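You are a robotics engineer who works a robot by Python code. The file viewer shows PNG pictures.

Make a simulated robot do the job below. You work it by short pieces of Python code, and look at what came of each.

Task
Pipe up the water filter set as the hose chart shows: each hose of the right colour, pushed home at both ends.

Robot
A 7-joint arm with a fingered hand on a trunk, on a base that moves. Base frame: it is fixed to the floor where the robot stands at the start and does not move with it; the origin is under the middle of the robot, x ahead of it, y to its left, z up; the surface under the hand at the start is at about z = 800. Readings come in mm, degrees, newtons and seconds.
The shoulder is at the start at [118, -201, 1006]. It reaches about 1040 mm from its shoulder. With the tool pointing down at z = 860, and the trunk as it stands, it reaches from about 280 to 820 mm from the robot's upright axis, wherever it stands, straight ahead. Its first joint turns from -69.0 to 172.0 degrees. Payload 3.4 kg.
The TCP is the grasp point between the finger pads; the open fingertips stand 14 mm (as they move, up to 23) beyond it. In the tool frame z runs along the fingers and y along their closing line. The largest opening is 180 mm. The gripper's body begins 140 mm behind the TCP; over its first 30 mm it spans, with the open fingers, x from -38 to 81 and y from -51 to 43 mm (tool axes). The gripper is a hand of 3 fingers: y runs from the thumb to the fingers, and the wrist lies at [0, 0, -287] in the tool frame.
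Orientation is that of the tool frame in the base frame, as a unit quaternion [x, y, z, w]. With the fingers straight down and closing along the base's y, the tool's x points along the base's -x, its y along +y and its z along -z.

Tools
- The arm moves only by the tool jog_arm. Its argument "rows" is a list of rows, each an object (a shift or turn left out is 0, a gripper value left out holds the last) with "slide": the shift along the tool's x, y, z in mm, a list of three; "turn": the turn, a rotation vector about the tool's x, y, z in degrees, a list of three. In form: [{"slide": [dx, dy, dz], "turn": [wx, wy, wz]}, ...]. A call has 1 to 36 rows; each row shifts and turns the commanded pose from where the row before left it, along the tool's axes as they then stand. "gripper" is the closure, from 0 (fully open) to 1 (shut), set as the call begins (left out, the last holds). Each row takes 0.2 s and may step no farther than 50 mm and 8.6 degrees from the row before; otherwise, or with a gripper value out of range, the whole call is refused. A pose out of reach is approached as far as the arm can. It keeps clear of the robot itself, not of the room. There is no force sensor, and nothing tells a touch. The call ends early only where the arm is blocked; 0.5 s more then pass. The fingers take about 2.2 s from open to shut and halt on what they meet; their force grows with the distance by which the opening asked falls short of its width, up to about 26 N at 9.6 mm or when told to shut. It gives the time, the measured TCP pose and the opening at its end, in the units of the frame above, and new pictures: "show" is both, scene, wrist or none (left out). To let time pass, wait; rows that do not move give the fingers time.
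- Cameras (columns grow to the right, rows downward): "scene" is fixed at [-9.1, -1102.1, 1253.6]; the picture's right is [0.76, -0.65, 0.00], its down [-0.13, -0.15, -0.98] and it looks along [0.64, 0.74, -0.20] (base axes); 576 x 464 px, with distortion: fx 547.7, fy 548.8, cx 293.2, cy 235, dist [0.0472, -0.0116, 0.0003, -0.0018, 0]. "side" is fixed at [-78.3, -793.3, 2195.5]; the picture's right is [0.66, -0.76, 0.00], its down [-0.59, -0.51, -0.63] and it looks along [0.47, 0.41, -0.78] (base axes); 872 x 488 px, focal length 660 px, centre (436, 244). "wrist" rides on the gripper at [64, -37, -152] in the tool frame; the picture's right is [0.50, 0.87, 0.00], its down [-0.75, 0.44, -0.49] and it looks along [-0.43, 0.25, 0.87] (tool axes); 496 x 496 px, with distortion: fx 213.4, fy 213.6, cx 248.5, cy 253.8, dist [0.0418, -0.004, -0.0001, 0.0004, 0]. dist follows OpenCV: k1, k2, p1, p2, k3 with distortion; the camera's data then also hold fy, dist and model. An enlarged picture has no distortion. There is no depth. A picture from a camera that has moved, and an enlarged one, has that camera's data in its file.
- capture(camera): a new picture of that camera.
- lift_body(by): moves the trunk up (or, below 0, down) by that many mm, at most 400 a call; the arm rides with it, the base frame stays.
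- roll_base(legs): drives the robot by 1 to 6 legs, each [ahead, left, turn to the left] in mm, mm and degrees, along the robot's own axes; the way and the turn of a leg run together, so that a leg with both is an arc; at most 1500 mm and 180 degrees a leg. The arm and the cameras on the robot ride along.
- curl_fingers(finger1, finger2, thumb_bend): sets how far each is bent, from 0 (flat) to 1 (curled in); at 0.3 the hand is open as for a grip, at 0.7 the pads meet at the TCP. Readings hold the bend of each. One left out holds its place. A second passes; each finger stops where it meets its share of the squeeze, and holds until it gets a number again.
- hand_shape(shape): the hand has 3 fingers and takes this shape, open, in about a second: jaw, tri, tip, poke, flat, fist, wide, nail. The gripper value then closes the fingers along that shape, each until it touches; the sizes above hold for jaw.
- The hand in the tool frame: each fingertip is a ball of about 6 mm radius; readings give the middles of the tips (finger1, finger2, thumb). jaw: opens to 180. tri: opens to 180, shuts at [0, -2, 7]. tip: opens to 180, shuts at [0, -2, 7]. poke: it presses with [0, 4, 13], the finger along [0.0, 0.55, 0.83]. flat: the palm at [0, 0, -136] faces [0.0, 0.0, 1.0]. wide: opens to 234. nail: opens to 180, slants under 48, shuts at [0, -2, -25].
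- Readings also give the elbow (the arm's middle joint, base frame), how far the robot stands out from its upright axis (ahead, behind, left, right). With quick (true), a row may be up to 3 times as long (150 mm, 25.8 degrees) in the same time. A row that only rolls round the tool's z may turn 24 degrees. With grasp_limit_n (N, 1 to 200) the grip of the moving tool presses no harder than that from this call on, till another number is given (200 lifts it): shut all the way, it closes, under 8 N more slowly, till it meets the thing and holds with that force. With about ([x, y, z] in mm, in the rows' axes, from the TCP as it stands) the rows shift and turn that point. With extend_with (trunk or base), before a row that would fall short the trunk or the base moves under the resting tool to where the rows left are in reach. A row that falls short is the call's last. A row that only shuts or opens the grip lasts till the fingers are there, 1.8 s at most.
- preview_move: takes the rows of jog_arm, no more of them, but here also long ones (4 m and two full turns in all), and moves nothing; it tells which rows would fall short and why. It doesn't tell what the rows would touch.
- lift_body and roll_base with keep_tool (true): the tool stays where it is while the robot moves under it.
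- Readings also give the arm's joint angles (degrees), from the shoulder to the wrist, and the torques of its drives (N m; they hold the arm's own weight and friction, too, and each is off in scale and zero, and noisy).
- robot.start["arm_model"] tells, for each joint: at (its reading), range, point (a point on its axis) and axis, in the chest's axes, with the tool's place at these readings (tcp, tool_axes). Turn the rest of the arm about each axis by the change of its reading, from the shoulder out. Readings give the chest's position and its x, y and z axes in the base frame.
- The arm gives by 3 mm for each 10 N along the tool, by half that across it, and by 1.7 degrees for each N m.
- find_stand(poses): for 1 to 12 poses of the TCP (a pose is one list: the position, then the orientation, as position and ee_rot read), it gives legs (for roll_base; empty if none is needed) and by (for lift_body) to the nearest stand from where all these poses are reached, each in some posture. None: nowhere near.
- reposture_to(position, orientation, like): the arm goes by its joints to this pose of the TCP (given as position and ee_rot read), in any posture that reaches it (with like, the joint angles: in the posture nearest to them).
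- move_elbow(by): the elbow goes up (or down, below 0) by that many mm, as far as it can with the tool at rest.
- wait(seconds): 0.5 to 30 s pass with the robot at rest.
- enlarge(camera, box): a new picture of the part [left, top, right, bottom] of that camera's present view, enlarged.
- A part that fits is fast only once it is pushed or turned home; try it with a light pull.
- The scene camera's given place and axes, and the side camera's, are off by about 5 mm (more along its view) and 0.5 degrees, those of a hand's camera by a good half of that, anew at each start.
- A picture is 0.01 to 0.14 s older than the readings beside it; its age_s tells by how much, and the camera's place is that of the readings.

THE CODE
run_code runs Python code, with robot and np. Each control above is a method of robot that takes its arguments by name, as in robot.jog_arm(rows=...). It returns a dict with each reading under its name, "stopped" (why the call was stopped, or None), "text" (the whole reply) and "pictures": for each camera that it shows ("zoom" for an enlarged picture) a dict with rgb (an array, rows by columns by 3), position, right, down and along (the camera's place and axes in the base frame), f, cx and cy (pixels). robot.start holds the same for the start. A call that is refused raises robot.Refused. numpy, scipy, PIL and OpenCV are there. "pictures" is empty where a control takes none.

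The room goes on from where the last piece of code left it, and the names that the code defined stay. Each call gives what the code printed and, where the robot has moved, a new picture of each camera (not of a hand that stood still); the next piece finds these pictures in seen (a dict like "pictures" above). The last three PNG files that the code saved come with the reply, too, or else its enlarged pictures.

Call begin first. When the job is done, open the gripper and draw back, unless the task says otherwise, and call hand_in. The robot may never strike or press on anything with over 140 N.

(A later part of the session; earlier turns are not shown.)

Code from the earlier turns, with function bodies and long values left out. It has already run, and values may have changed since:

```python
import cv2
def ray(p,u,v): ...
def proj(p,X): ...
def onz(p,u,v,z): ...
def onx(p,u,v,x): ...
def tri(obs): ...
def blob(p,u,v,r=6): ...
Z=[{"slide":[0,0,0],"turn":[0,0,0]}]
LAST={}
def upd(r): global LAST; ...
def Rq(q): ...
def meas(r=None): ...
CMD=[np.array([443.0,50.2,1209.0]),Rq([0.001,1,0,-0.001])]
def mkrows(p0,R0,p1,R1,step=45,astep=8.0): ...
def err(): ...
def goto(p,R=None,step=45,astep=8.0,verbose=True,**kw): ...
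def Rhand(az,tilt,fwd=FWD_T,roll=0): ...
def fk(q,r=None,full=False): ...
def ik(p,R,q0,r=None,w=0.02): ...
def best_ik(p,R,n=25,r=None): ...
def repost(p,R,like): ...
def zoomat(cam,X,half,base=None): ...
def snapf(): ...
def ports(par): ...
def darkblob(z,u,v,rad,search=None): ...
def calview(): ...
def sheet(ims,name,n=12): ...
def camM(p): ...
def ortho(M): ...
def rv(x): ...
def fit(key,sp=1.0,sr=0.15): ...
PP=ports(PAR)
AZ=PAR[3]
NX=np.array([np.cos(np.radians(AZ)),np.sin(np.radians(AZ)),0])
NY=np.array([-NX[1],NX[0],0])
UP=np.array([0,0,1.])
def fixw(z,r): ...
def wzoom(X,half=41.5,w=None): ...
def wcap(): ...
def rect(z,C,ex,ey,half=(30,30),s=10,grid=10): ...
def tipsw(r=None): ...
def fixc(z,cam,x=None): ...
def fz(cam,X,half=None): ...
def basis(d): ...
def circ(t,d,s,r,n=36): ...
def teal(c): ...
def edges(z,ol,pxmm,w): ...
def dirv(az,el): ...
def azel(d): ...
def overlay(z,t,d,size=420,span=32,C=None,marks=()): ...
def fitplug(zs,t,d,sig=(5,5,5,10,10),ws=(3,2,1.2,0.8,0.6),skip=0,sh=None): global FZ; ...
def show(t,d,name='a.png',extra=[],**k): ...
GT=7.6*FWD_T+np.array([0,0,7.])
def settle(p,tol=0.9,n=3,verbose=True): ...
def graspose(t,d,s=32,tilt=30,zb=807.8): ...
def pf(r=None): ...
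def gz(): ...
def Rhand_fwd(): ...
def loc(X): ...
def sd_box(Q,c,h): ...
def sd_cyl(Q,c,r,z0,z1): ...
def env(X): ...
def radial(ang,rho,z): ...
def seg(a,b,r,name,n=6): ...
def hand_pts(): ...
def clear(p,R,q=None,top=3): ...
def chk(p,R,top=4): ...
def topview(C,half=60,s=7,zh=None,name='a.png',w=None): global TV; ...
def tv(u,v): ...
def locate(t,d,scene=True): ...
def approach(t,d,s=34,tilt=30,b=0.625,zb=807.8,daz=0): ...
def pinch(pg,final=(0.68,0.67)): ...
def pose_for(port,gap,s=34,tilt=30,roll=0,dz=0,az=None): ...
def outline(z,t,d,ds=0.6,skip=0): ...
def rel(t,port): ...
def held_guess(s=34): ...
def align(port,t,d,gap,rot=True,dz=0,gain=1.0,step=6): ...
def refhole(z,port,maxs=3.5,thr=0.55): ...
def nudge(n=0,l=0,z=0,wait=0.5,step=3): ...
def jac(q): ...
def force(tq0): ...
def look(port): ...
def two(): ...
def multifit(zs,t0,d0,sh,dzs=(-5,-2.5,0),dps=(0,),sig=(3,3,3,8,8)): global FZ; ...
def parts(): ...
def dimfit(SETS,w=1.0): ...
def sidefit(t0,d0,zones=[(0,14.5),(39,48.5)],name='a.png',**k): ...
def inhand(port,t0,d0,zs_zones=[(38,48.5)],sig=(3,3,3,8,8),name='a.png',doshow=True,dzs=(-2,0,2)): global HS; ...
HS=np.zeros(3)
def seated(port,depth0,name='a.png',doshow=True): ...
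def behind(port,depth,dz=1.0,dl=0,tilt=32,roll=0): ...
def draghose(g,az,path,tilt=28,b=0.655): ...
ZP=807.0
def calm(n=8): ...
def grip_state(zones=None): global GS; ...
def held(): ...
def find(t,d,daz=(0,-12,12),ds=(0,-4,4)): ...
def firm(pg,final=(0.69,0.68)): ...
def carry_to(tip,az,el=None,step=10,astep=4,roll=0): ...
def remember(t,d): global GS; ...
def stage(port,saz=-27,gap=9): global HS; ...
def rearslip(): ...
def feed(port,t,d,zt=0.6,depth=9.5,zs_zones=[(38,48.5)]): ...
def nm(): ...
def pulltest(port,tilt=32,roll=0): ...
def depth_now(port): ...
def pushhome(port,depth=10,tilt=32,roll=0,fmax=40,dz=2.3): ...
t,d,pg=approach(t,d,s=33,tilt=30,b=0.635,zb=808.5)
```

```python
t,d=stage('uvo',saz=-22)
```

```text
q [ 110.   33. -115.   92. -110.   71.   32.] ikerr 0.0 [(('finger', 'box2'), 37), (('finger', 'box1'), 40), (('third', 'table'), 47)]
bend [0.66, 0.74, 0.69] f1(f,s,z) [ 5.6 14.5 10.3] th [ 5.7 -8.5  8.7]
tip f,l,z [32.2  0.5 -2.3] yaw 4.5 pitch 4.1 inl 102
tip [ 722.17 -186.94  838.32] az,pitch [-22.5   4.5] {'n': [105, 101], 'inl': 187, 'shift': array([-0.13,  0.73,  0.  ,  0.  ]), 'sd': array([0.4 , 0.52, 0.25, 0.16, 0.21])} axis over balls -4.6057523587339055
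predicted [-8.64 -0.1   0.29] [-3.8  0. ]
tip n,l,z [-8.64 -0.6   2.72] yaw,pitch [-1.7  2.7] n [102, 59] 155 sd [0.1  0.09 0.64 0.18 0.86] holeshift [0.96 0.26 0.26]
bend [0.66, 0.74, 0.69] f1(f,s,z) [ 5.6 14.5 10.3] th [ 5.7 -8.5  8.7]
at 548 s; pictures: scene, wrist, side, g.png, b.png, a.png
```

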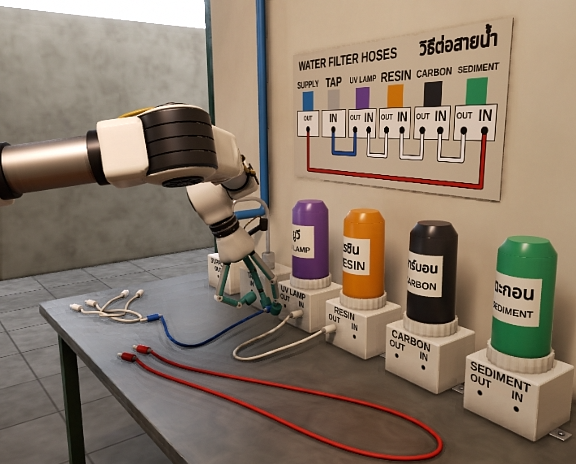

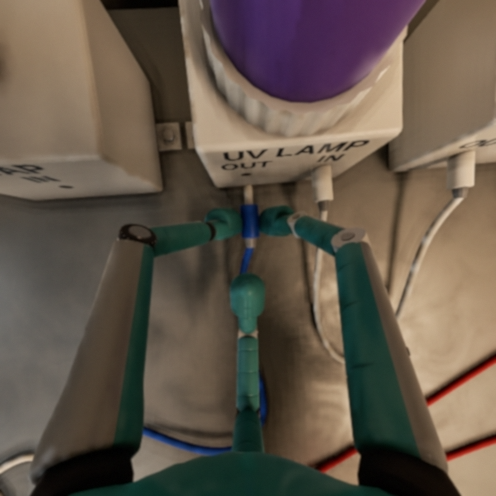

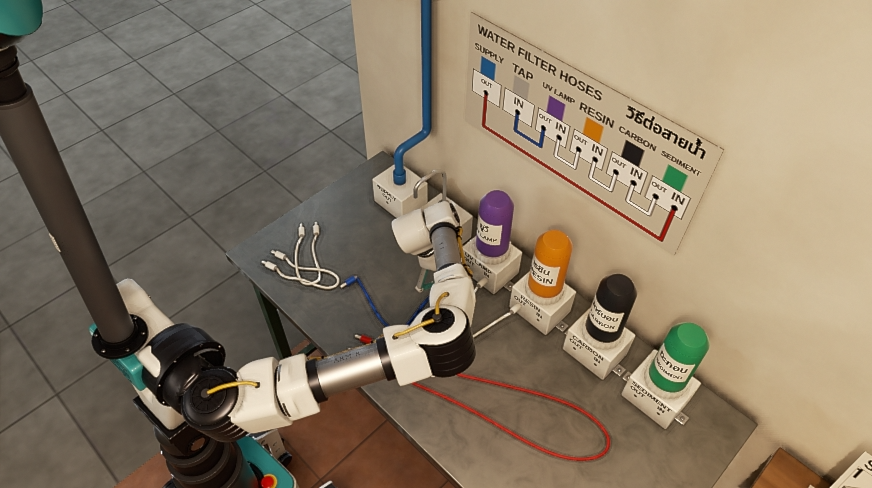

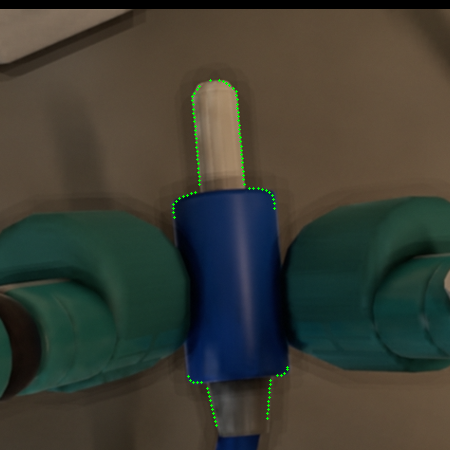

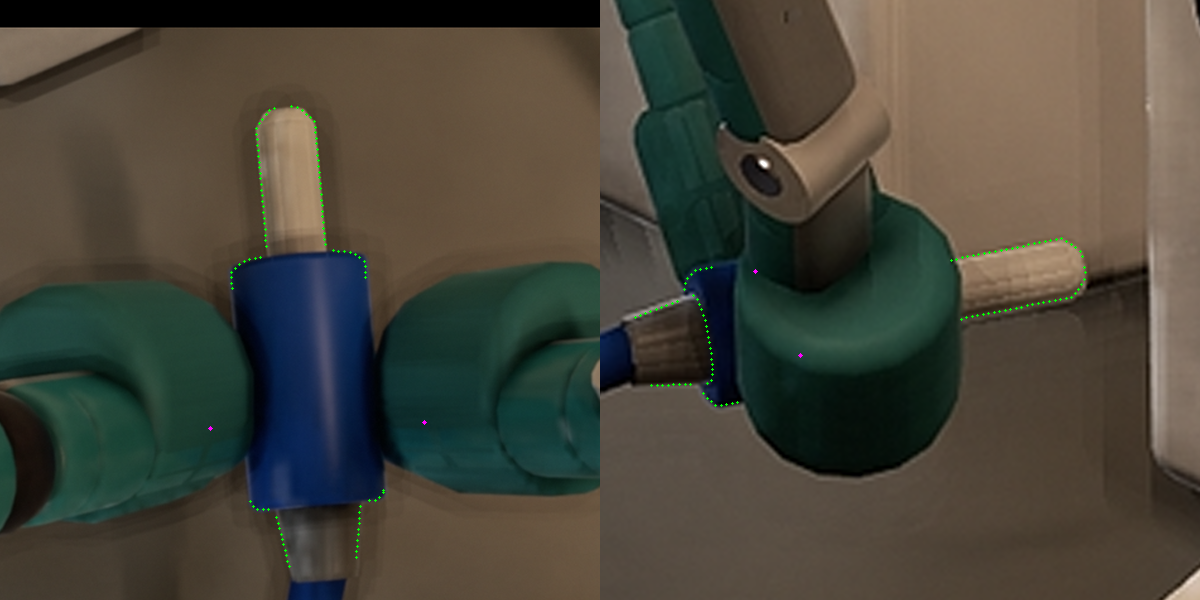

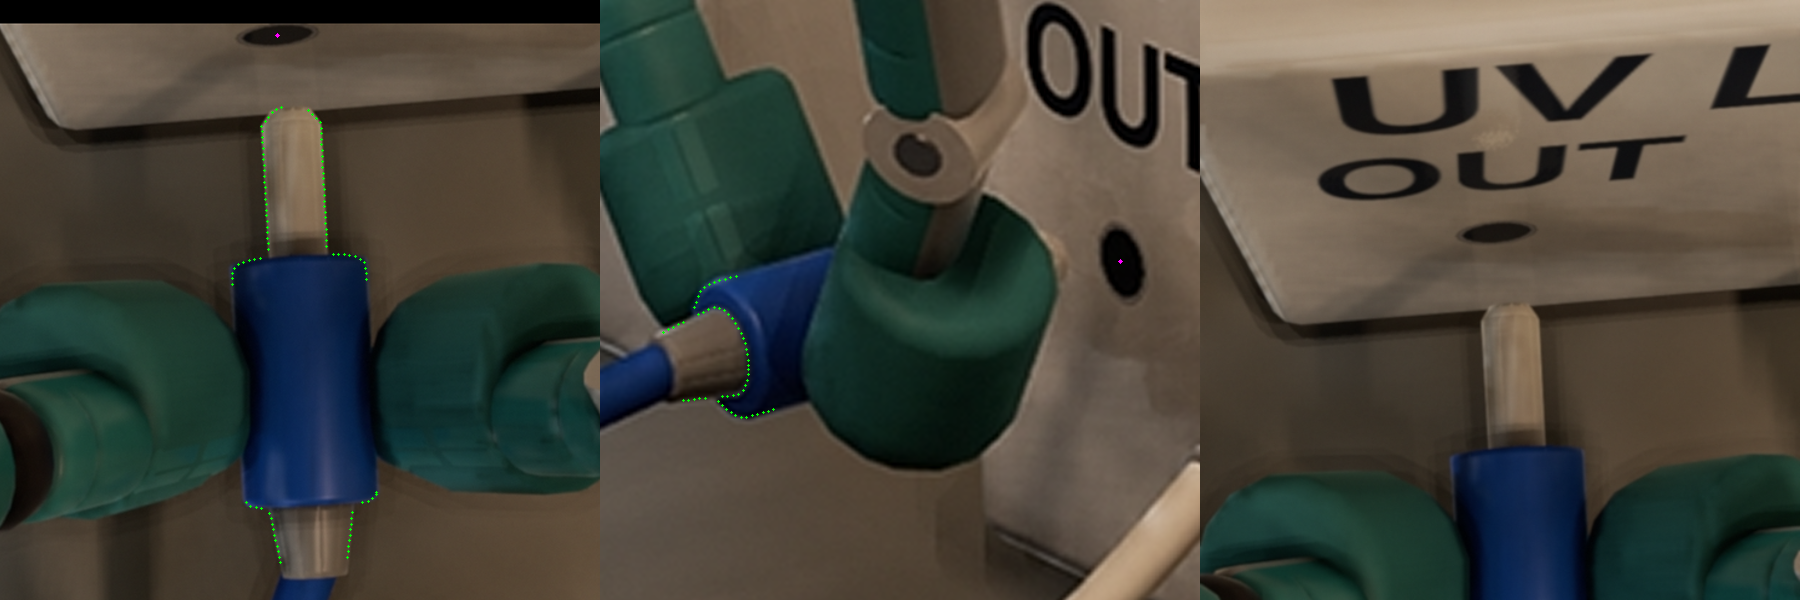

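```python
zs=dict(FZ[1]); zs['zones']=[(0,48.5)]
ims=[overlay(zs,t,d,size=700,span=14,C=t,marks=[PP['uvo']])]
t2,d2=inhand('uvo',t,d,zs_zones=[(0,1.8),(38,48.5)],doshow=False,dzs=(-1.5,0))
zs=dict(FZ[1]); zs['zones']=[(0,48.5)]
ims.append(overlay(zs,t2,d2,size=700,span=14,C=t,marks=[PP['uvo']])); sheet(ims,nm())
```

```text
tip n,l,z [-8.65 -0.61  2.33] yaw,pitch [-1.7  2.1] n [101, 62] 157 sd [0.1  0.09 0.6  0.19 0.81] holeshift [0.96 0.26 0.26]
at 548 s; pictures: p3.png
```

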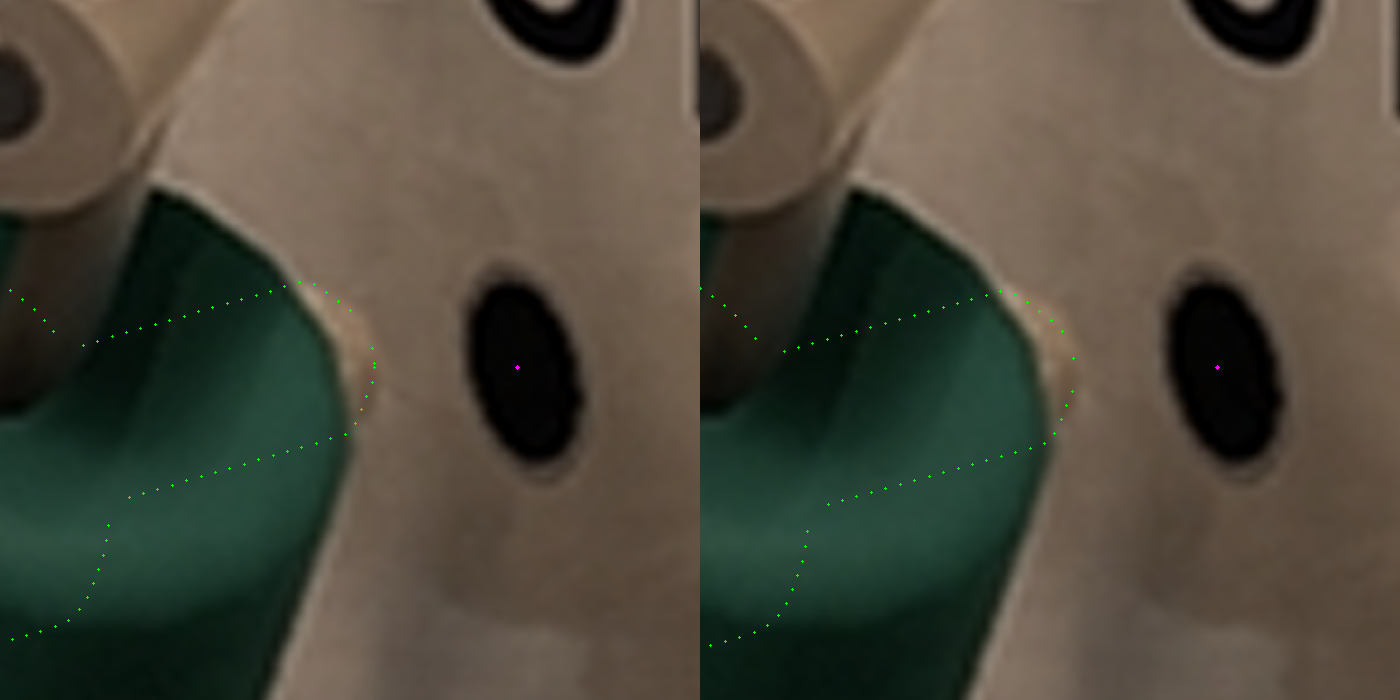

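```python
def feed(port,t,d,zt=0.5,depth=11,zs_zones=[(38,48.5)]):
    for k in range(6):
        gap=4 if k==0 else 2.5
        big=np.degrees(np.arccos(min(1,d@NX)))>2.5
        t0,d0=align(port,t,d,gap,rot=(k==0 and big),dz=zt,gain=1.0 if k==0 else 0.8)
        t,d=inhand(port,t0,d0,dzs=(0,),doshow=False,zs_zones=zs_zones); e=rel(t,port)
        if k>0 and abs(e[1])<0.55 and abs(e[2]-zt)<0.7 and np.any(HS!=0): break
    else: print('not aligned'); show(t,d,name=nm()); return None
    remember(t,d); tq0=np.array(LAST['joint torques']); ims=[]; n=e[0]; first=True
    while n<depth-0.3:
        st=min(2.5,depth-n); nudge(n=st,l=-0.5*e[1] if first else 0,z=0.5*(zt-e[2]) if first else 0); n+=st; first=False
        sl,inl,im=rearslip(); ims.append(wzoom(PP[port]-NX*18)['rgb']); print('n %.1f'%n,'slip',sl,inl,force(tq0),pf())
        if sl[0]<(-1.0 if n<4.5 else -2.0) or inl<20: print('slipping'); break
    sheet(ims,nm(),3); return n
n=feed('uvo',t2,d2)
```

```text
no hole (array([1.25, 5.53]), np.float64(0.4034516444154998))
tip n,l,z [-4.85 -0.15  1.69] yaw,pitch [0.1 1.5] n [111, 59] 159 sd [0.43 0.54 0.7  0.2  0.92] holeshift None
no hole (array([1.36, 5.12]), np.float64(0.36942803572508615))
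tip n,l,z [-3.   -0.55 -0.34] yaw,pitch [-0.   1.1] n [106, 59] 156 sd [0.43 0.54 0.69 0.19 0.9 ] holeshift None
no hole (array([1.26, 5.28]), np.float64(0.3098591549295774))
tip n,l,z [-2.    0.39  0.54] yaw,pitch [0.2 1.7] n [111, 58] 154 sd [0.44 0.55 0.68 0.21 0.89] holeshift None
no hole (array([1.32, 5.19]), np.float64(0.35215044023334174))
tip n,l,z [-2.32  0.39  0.27] yaw,pitch [0.1 1.5] n [111, 59] 159 sd [0.43 0.54 0.68 0.21 0.88] holeshift None
no hole (array([1.37, 4.87]), np.float64(0.34164146618641295))
tip n,l,z [-2.67 -1.44  0.34] yaw,pitch [-0.1  1.1] n [102, 58] 156 sd [0.43 0.54 0.68 0.18 0.9 ] holeshift None
no hole (array([1.18, 5.45]), np.float64(0.34298236460398623))
tip n,l,z [-2.87  0.33  2.12] yaw,pitch [-0.1  2.3] n [113, 59] 154 sd [0.44 0.55 0.73 0.22 0.97] holeshift None
not aligned
at 555 s; pictures: scene, wrist, side, p4.png
```

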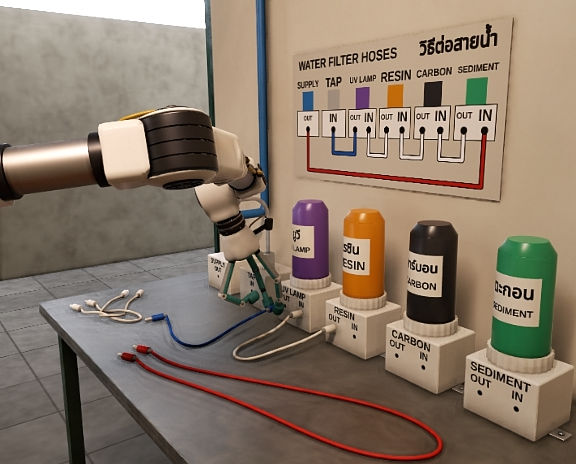

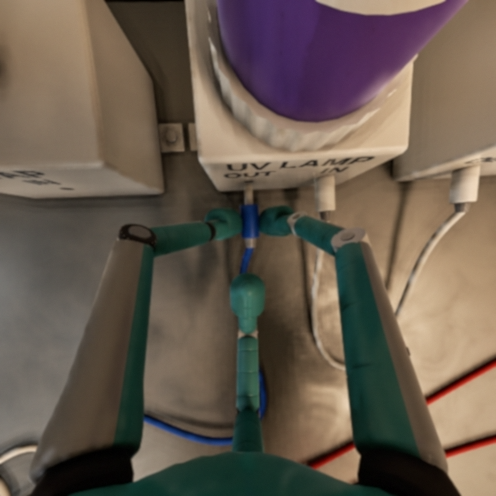

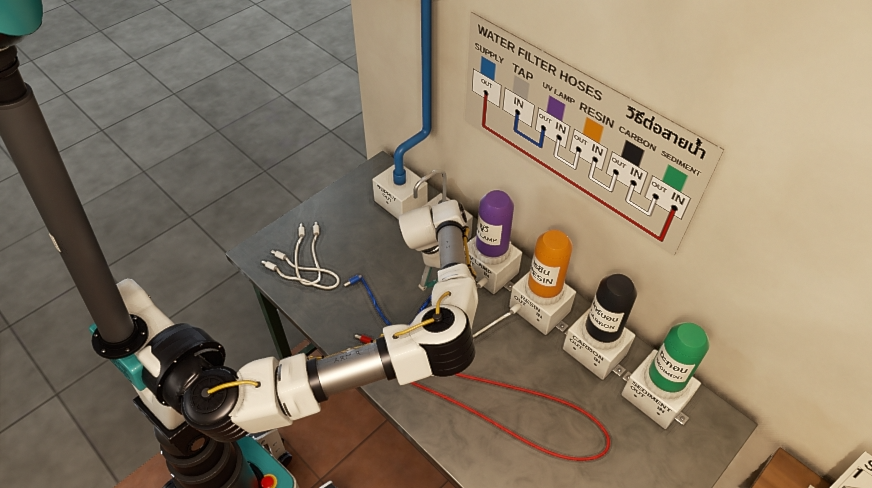

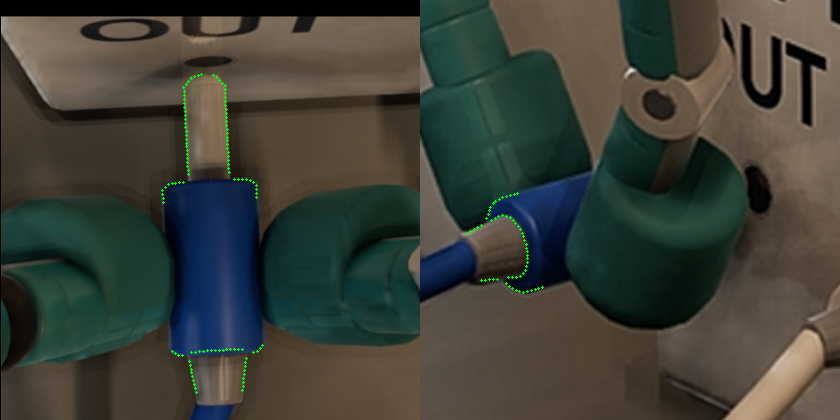

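```python
def refhole(z,port,maxs=3.0,thr=0.25):
    X=PP[port]; pm=z['f']/((X-z['position'])@z['along'])
    g=cv2.GaussianBlur(np.log(z['rgb'].astype(np.float32).mean(2)+8),(0,0),0.8)
    th=np.arange(72)*2*np.pi/72; ring=np.cos(th)[:,None]*NY+np.sin(th)[:,None]*UP
    q=proj(z,X+3.75*ring); c=proj(z,X); tg=np.roll(q,-1,0)-np.roll(q,1,0); wt=np.linalg.norm(tg,axis=1); n=np.stack([tg[:,1],-tg[:,0]],1)/wt[:,None]
    n*=np.sign(((q-c)*n).sum(1))[:,None]; wt=np.sqrt(wt); wt/=wt.sum()
    def score(S):
        def smp(Pn): 
            A=(Pn[None]+S[:,None]).astype(np.float32); return cv2.remap(g,A[...,0],A[...,1],cv2.INTER_LINEAR,borderMode=cv2.BORDER_REPLICATE)
        return (np.clip(smp(q+n*1.8)-smp(q-n*1.8),-0.3,0.8)*wt).sum(1)
    a=np.arange(-maxs*pm,maxs*pm,1.0); S=np.stack(np.meshgrid(a,a),-1).reshape(-1,2); s0=S[score(S).argmax()]
    a=np.arange(-1.5,1.6,0.25); S=s0+np.stack(np.meshgrid(a,a),-1).reshape(-1,2); sc=score(S); s0=S[sc.argmax()]
    if sc.max()<thr: print('no hole',sc.max()); return z
    o,dr=ray(z,*(c+s0)); e=(X-o)-dr*((X-o)@dr); z=dict(z); z['position']=z['position']+e
    z['holeshift']=e; z['holescore']=sc.max(); return z
t,d=inhand('uvo',t2*0+PP['uvo']+NX*-2.9+UP*2,dirv(AZ,2),dzs=(0,),name=nm())
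chk(CMD[0]+NX*14,CMD[1]); print('tilt',np.degrees(np.arccos(-CMD[1][2,2])))
```

```text
tip n,l,z [-2.63  0.87  1.89] yaw,pitch [0.  2.2] n [114, 59] 146 sd [0.09 0.1  0.7  0.21 0.97] holeshift [ 0.81 -0.21  0.18]
q [ 106.   37. -112.   81.  -99.   63.   -5.] ikerr 0.0 [(('finger', 'box2'), 9), (('finger', 'ring2'), 12), (('camera', 'can2'), 15), (('finger', 'can2'), 18)]
tilt 23.482700664767144
at 555 s; pictures: p5.png
```

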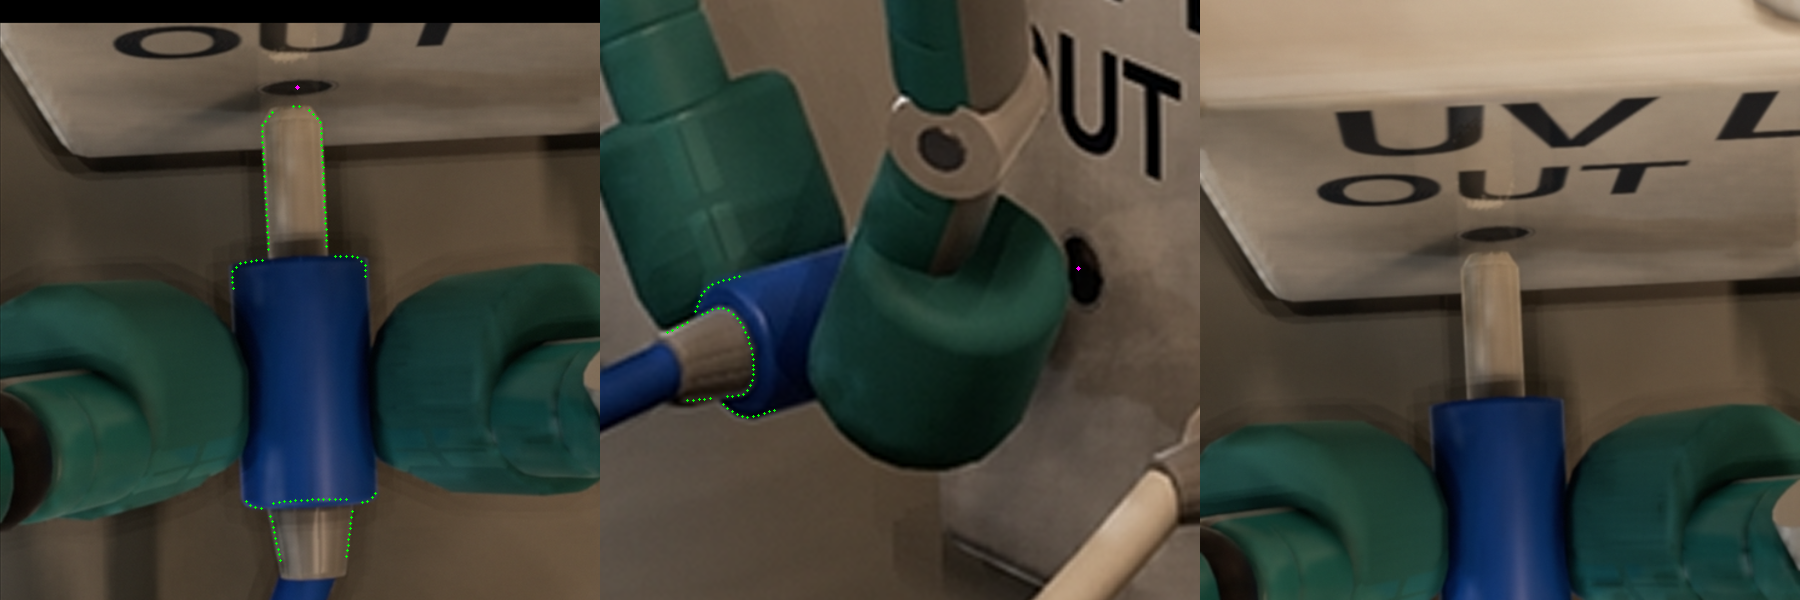

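```python
n=feed('uvo',t,d)
```

```text
tip n,l,z [-4.21 -0.52 -0.06] yaw,pitch [-0.1  1.6] n [112, 59] 156 sd [0.09 0.1  0.64 0.2  0.86] holeshift [ 1.37 -0.83  0.34]
tip n,l,z [-2.57  0.55  0.8 ] yaw,pitch [-0.   1.5] n [111, 59] 157 sd [0.09 0.1  0.64 0.2  0.85] holeshift [ 0.72 -0.36  0.17]
n -0.1 slip [-0.06 -0.02 -0.03] 49 [ 0.2 -0.2 -1.2] bend [0.66, 0.74, 0.69] f1(f,s,z) [ 5.6 14.5 10.3] th [ 5.7 -8.5  8.7]
n 2.4 slip [-0.03  0.   -0.  ] 47 [-0.6 -0.  -0.1] bend [0.66, 0.74, 0.69] f1(f,s,z) [ 5.6 14.5 10.3] th [ 5.7 -8.5  8.7]
n 4.9 slip [-0.63 -0.13 -0.19] 53 [ 1.1  0.1 -0.5] bend [0.66, 0.74, 0.69] f1(f,s,z) [ 5.1 14.2  9.5] th [ 5.7 -8.5  8.7]
n 7.4 slip [-1.96 -0.78 -1.2 ] 53 [ 2.6 -0.2 -0.6] bend [0.66, 0.74, 0.69] f1(f,s,z) [ 3.9 15.1  9.8] th [ 5.7 -8.5  8.7]
n 9.9 slip [ 1.34 -0.92  2.02] 17 [ 1.6 -0.  -0.7] bend [0.66, 0.74, 0.69] f1(f,s,z) [ 3.9 15.1  9.8] th [ 5.7 -8.5  8.7]
slipping
at 563 s; pictures: scene, wrist, side, p6.png
```

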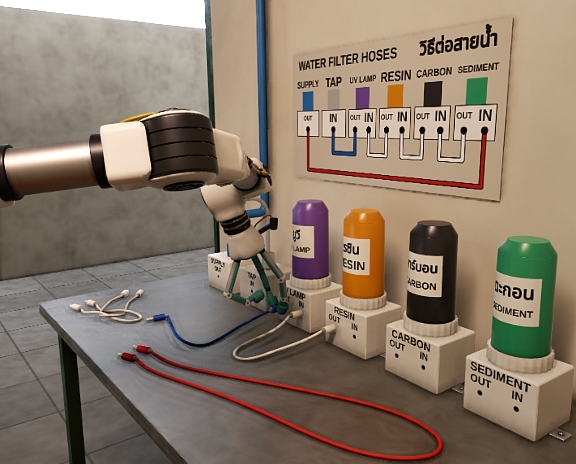

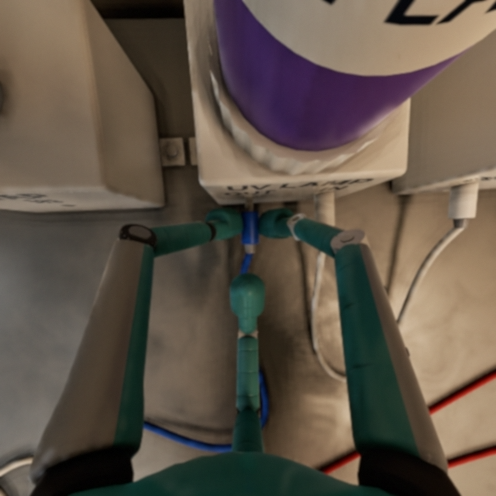

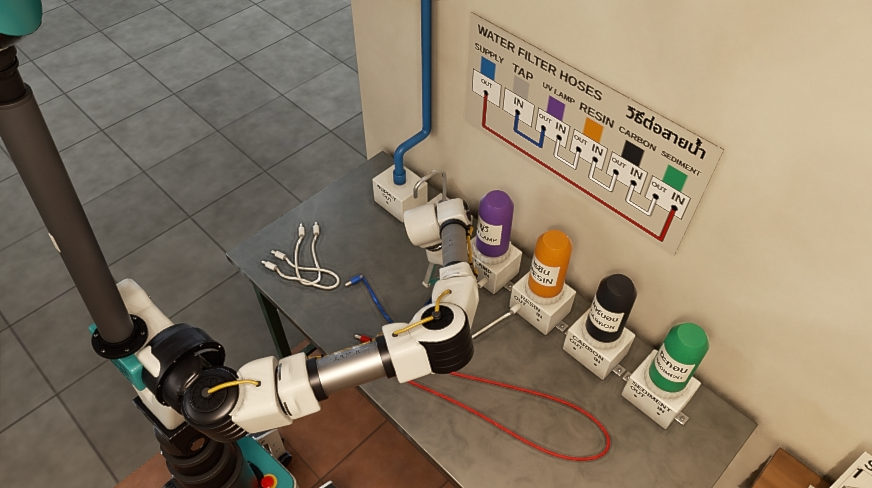

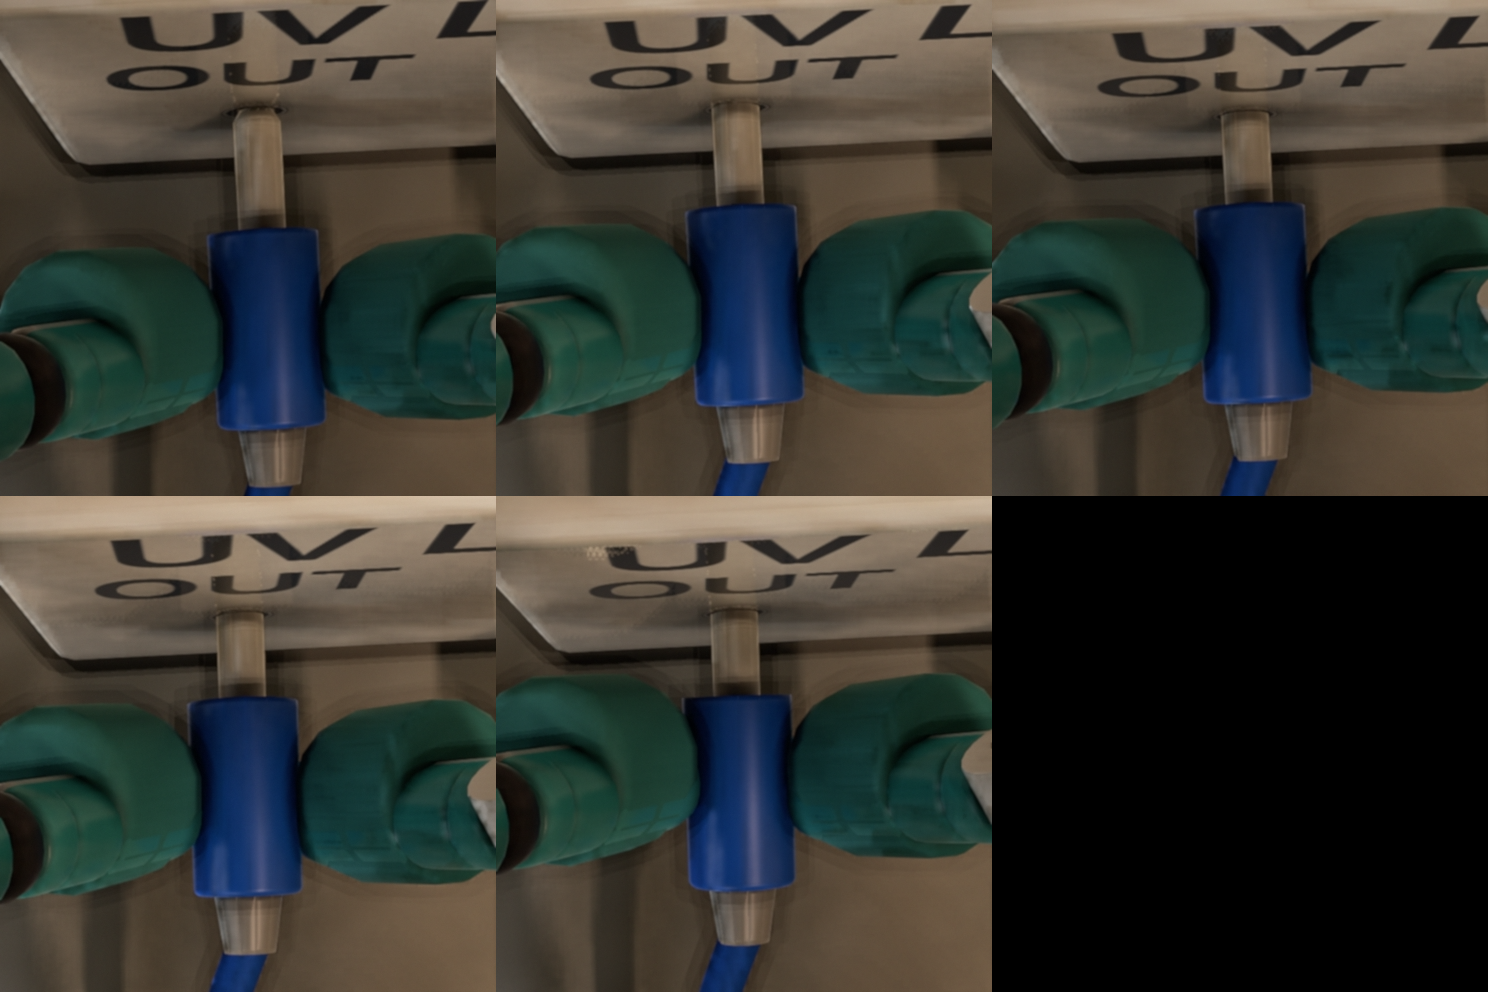

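```python
upd(robot.jog_arm(rows=Z,grasp_limit_n=24))
upd(robot.curl_fingers(finger1=0.70,thumb_bend=0.683)); upd(robot.wait(seconds=1.0)); print(pf())
def stemdepth(port):
    zw=wzoom(PP[port]-NX*18); zw['zones']=[(15.5,19),(40,48.5)]; best=None
    for dep in (3,5.5,8,10.5,13):
        t,d,info=fitplug([zw],PP[port]+NX*dep,NX.copy(),sig=(2,1,0.3,4,1),sh=[0.01],ws=(1.8,1,0.6))
        if best is None or info['inl']>best[0]: best=(info['inl'],rel(t,port)[0])
    return best[1],zw['rgb']
ims=[];dn,im=stemdepth('uvo'); print(dn); ims.append(im); tq0=np.array(LAST['joint torques'])
for k in range(3):
    nudge(n=2.3); dn,im=stemdepth('uvo'); ims.append(im); print(dn,force(tq0),pf())
    if dn>8.5: break
sheet(ims,nm(),4)
```

```text
bend [0.69, 0.74, 0.67] f1(f,s,z) [2.4 8.1 7.5] th [  6.8 -10.3   6.9]
2.5382624815890367
3.7612630529121263 [ 0.1 -1.7  1.1] bend [0.68, 0.74, 0.68] f1(f,s,z) [ 5.3 10.   8.8] th [ 4.8 -9.   8.1]
9.968004930937914 [-0.1 -1.4  0.8] bend [0.7, 0.74, 0.68] f1(f,s,z) [3.9 6.1 7.3] th [ 5.3 -9.5  7.6]
at 570 s; pictures: scene, wrist, side, p7.png
```

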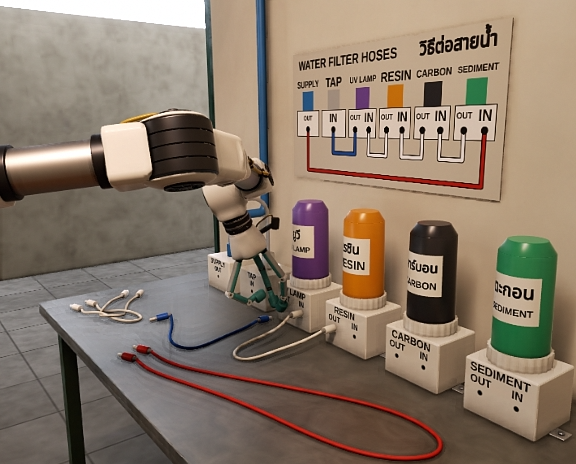

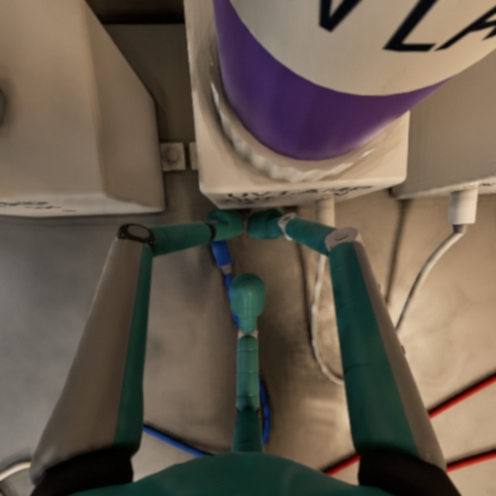

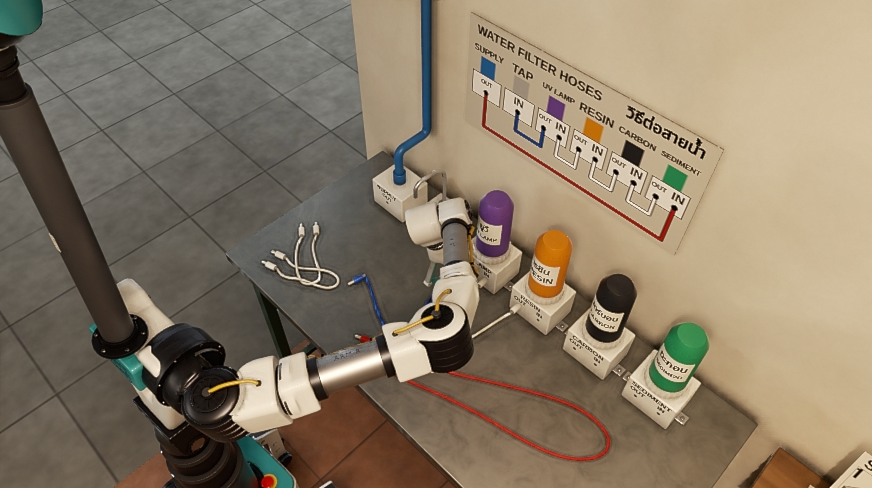

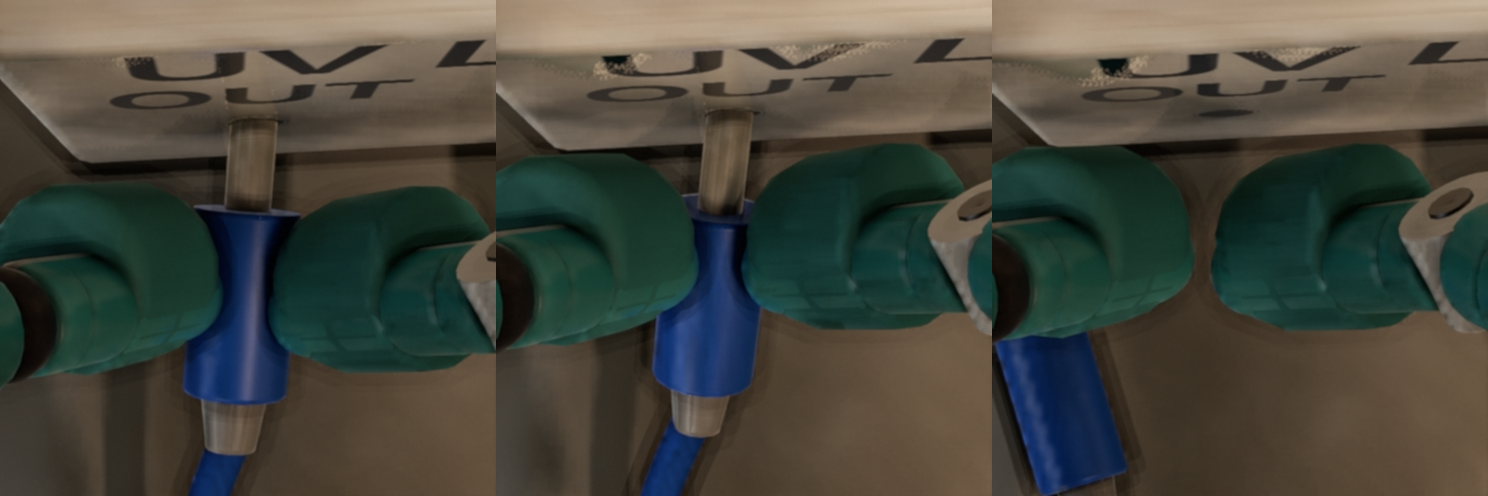

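```python
nudge(n=-22,z=12,step=8); upd(robot.curl_fingers(finger1=0.58,thumb_bend=0.58)); upd(robot.jog_arm(rows=Z,grasp_limit_n=12)); upd(robot.wait(seconds=0.5))
topview([705,-170],half=55,s=7,name=nm())
```

```text
at 573 s; pictures: scene, wrist, side, p8.png
```

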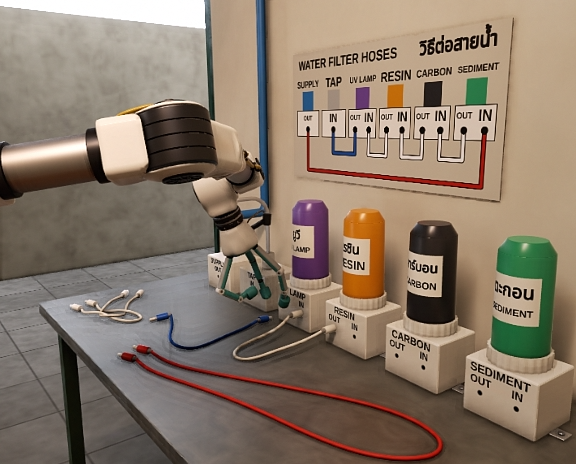

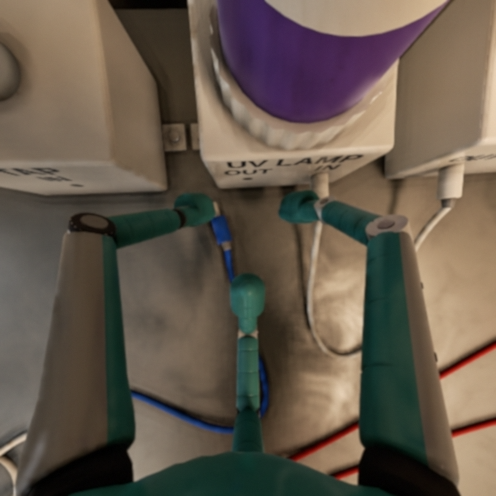

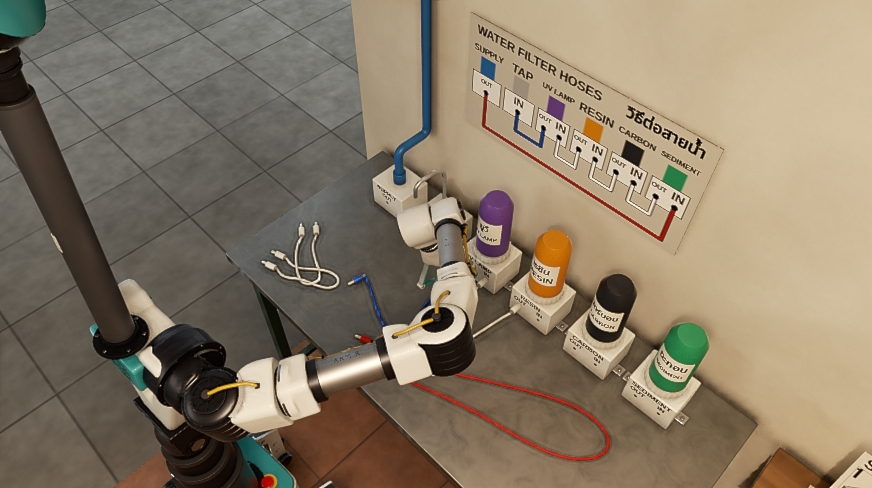

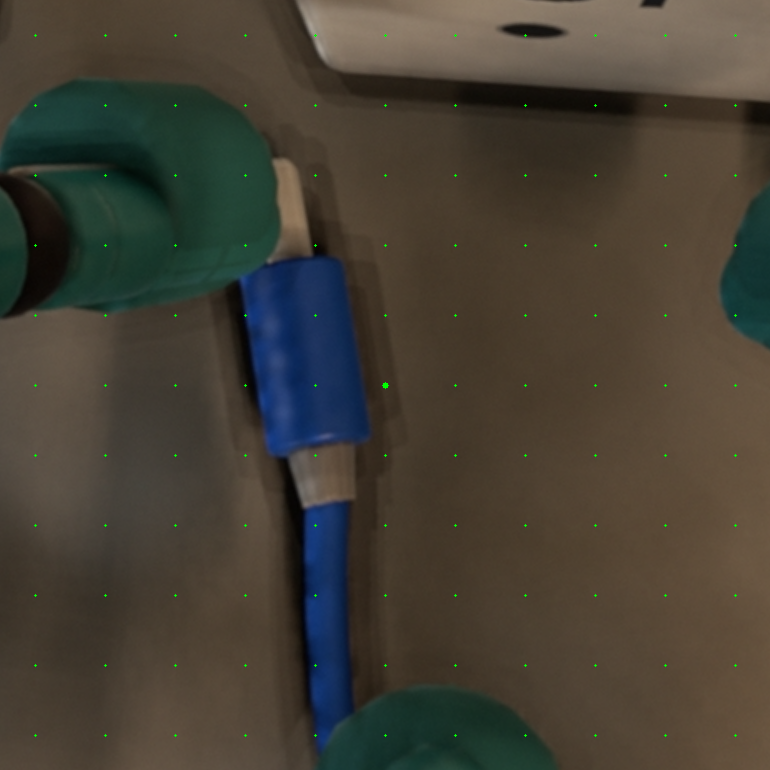

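```python
def firm(pg,lim=24):
    goto(CMD[0]+(pg-meas()[0])+[0,0,0.6],step=3,verbose=False,grasp_limit_n=12); upd(robot.wait(seconds=0.5)); off=meas()[0]-pg; print('off',off)
    for b in [(0.652,0.652),(0.661,0.661)]: upd(robot.curl_fingers(finger1=b[0],thumb_bend=b[1]))
    tq0=np.array(LAST['joint torques'])
    goto(CMD[0]+[0,0,-4-max(-1,min(off[2],1.5))],step=2,verbose=False); upd(robot.wait(seconds=0.5)); print('pressed',force(tq0),pf(),tipsw()[[0,2],2])
    for b in [(0.672,0.672),(0.68,0.677),(0.688,0.679)]: upd(robot.curl_fingers(finger1=b[0],thumb_bend=b[1])); print(pf(),tipsw()[[0,2],2])
    upd(robot.jog_arm(rows=Z,grasp_limit_n=lim)); upd(robot.curl_fingers(finger1=0.70)); print(pf())
    goto(CMD[0]+[0,0,13],step=3,verbose=False); return calm(10)
t,d=find(tv(276,158),dirv(8.5,0))
t,d,pg=approach(t,d,s=32,tilt=32,b=0.635,zb=808.5)
firm(pg)
```

```text
found [ 737.07 -154.14  807.67] [ 9.8 -6.3] [159] 155
q [ 105.   44. -115.   94. -111.   48.   -8.] ikerr 0.0 [(('third', 'table'), 11), (('finger', 'box2'), 27), (('finger', 'table'), 33), (('finger', 'ring2'), 39)]
plug [ 737.47 -153.65  807.14] [10.  -7.5] [189, 157] 333
settled [ 0.64  0.11 -0.71] cmd off [ 1.17 -0.58 -0.94]
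plug [ 737.09 -153.56  807.01] [ 9.8 -8.5] [189, 119] 298
left to go [-1.05  0.16 -3.29]
off [0.65 1.64 1.49]
pressed [ 0.5  0.6 -7.7] bend [0.66, 0.74, 0.66] f1(f,s,z) [ 7.9 13.6  6.4] th [  7.8 -13.6   7.3] [807.37 806.45]
bend [0.66, 0.74, 0.67] f1(f,s,z) [ 8.1 12.5  6.8] th [  6.8 -12.1   7.8] [807.49 805.93]
bend [0.67, 0.74, 0.68] f1(f,s,z) [ 4.9 12.1  7.3] th [  6.3 -12.2   9. ] [807.91 807.19]
bend [0.67, 0.74, 0.67] f1(f,s,z) [ 5.7 11.1  6.6] th [  7.1 -11.7   8.6] [808.64 807.6 ]
bend [0.7, 0.74, 0.64] f1(f,s,z) [4.6 5.1 6.2] th [  9.1 -16.8   7.6]
1 bend [0.7, 0.74, 0.67] f1(f,s,z) [3.5 4.8 7.8] th [  6.9 -11.1   7.7]
tip f,l,z [29.6  1.4 -2.9] yaw 3.4 pitch -1.6 inl 50
at 595 s; pictures: scene, wrist, side, a.png, g.png
```

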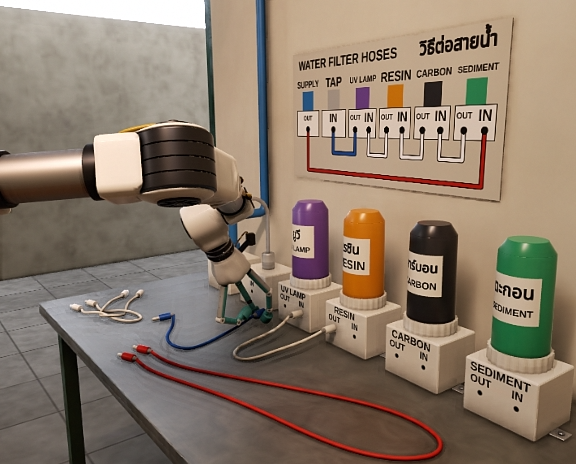

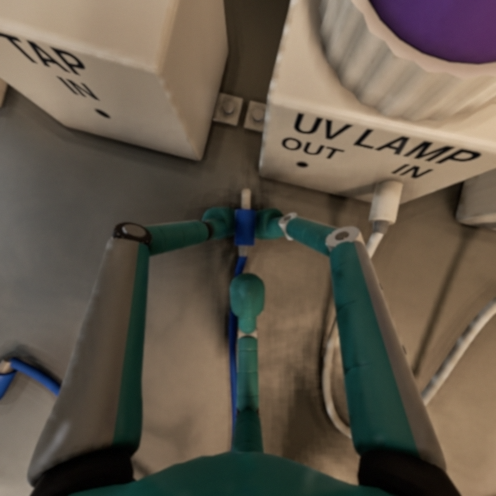

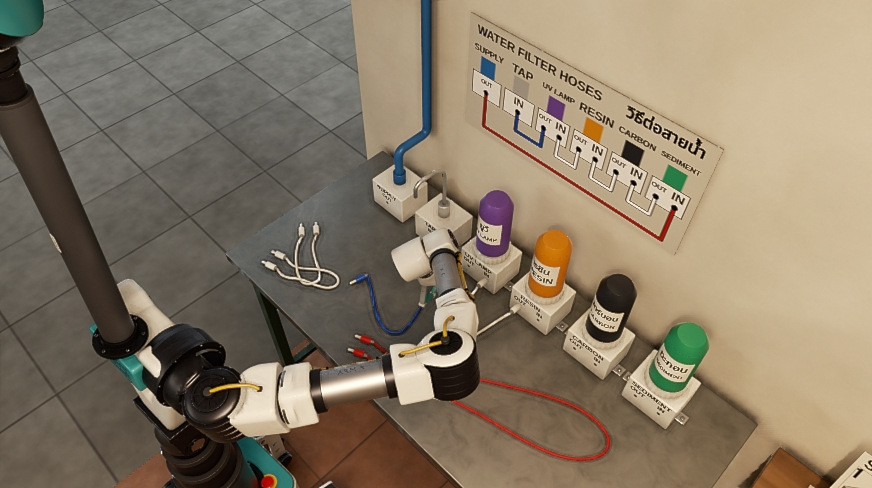

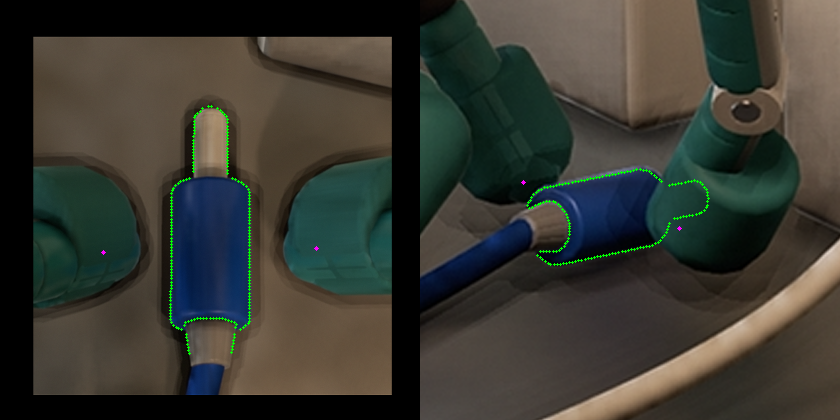

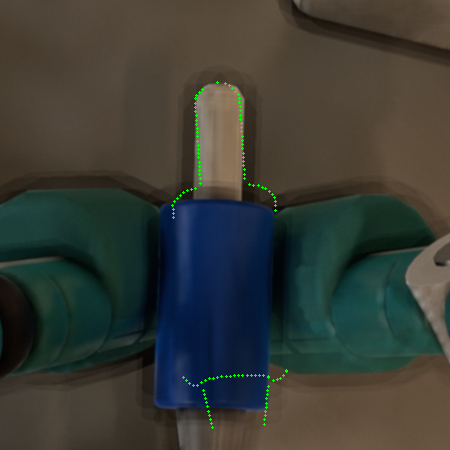

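```python
goto(CMD[0]+[0,0,-8.5],step=3,verbose=False,grasp_limit_n=12)
for b in (0.67,0.655,0.635): upd(robot.curl_fingers(finger1=b,thumb_bend=b))
goto(CMD[0]+[0,0,20],step=8,verbose=False); upd(robot.wait(seconds=0.7))
t,d=find(t,d)
def locate(t,d,scene=True):
    zz=[wzoom(t-20*d)]+([fz('scene',t)] if scene else [])
    t=np.array([t[0],t[1],ZP]); best=None
    for el in (0,-6):
        t2,d2,info=fitplug(zz,t,dirv(azel(d)[0],el),sig=(5,5,1.5,10,6),sh=[0.05,1.2][:len(zz)])
        if best is None or info['inl']>best[2]['inl']: best=(t2,d2,info,FZ)
    t2,d2,info,globals()['FZ']=best
    print('plug',t2,np.round(azel(d2),1),info['n'],info['inl'],'axis z at 32: %.1f'%(t2-32*d2)[2])
    return t2,dirv(azel(d2)[0],0),d2
t,d,d2=locate(t,d); show(t,d2,name=nm())
```

```text
found [ 730.09 -153.39  807.54] [ 6.  -8.6] [178] 176
plug [ 730.39 -153.32  806.89] [ 6.  -7.4] [180, 164] 332 axis z at 32: 811.0
at 602 s; pictures: scene, wrist, side, p9.png
```

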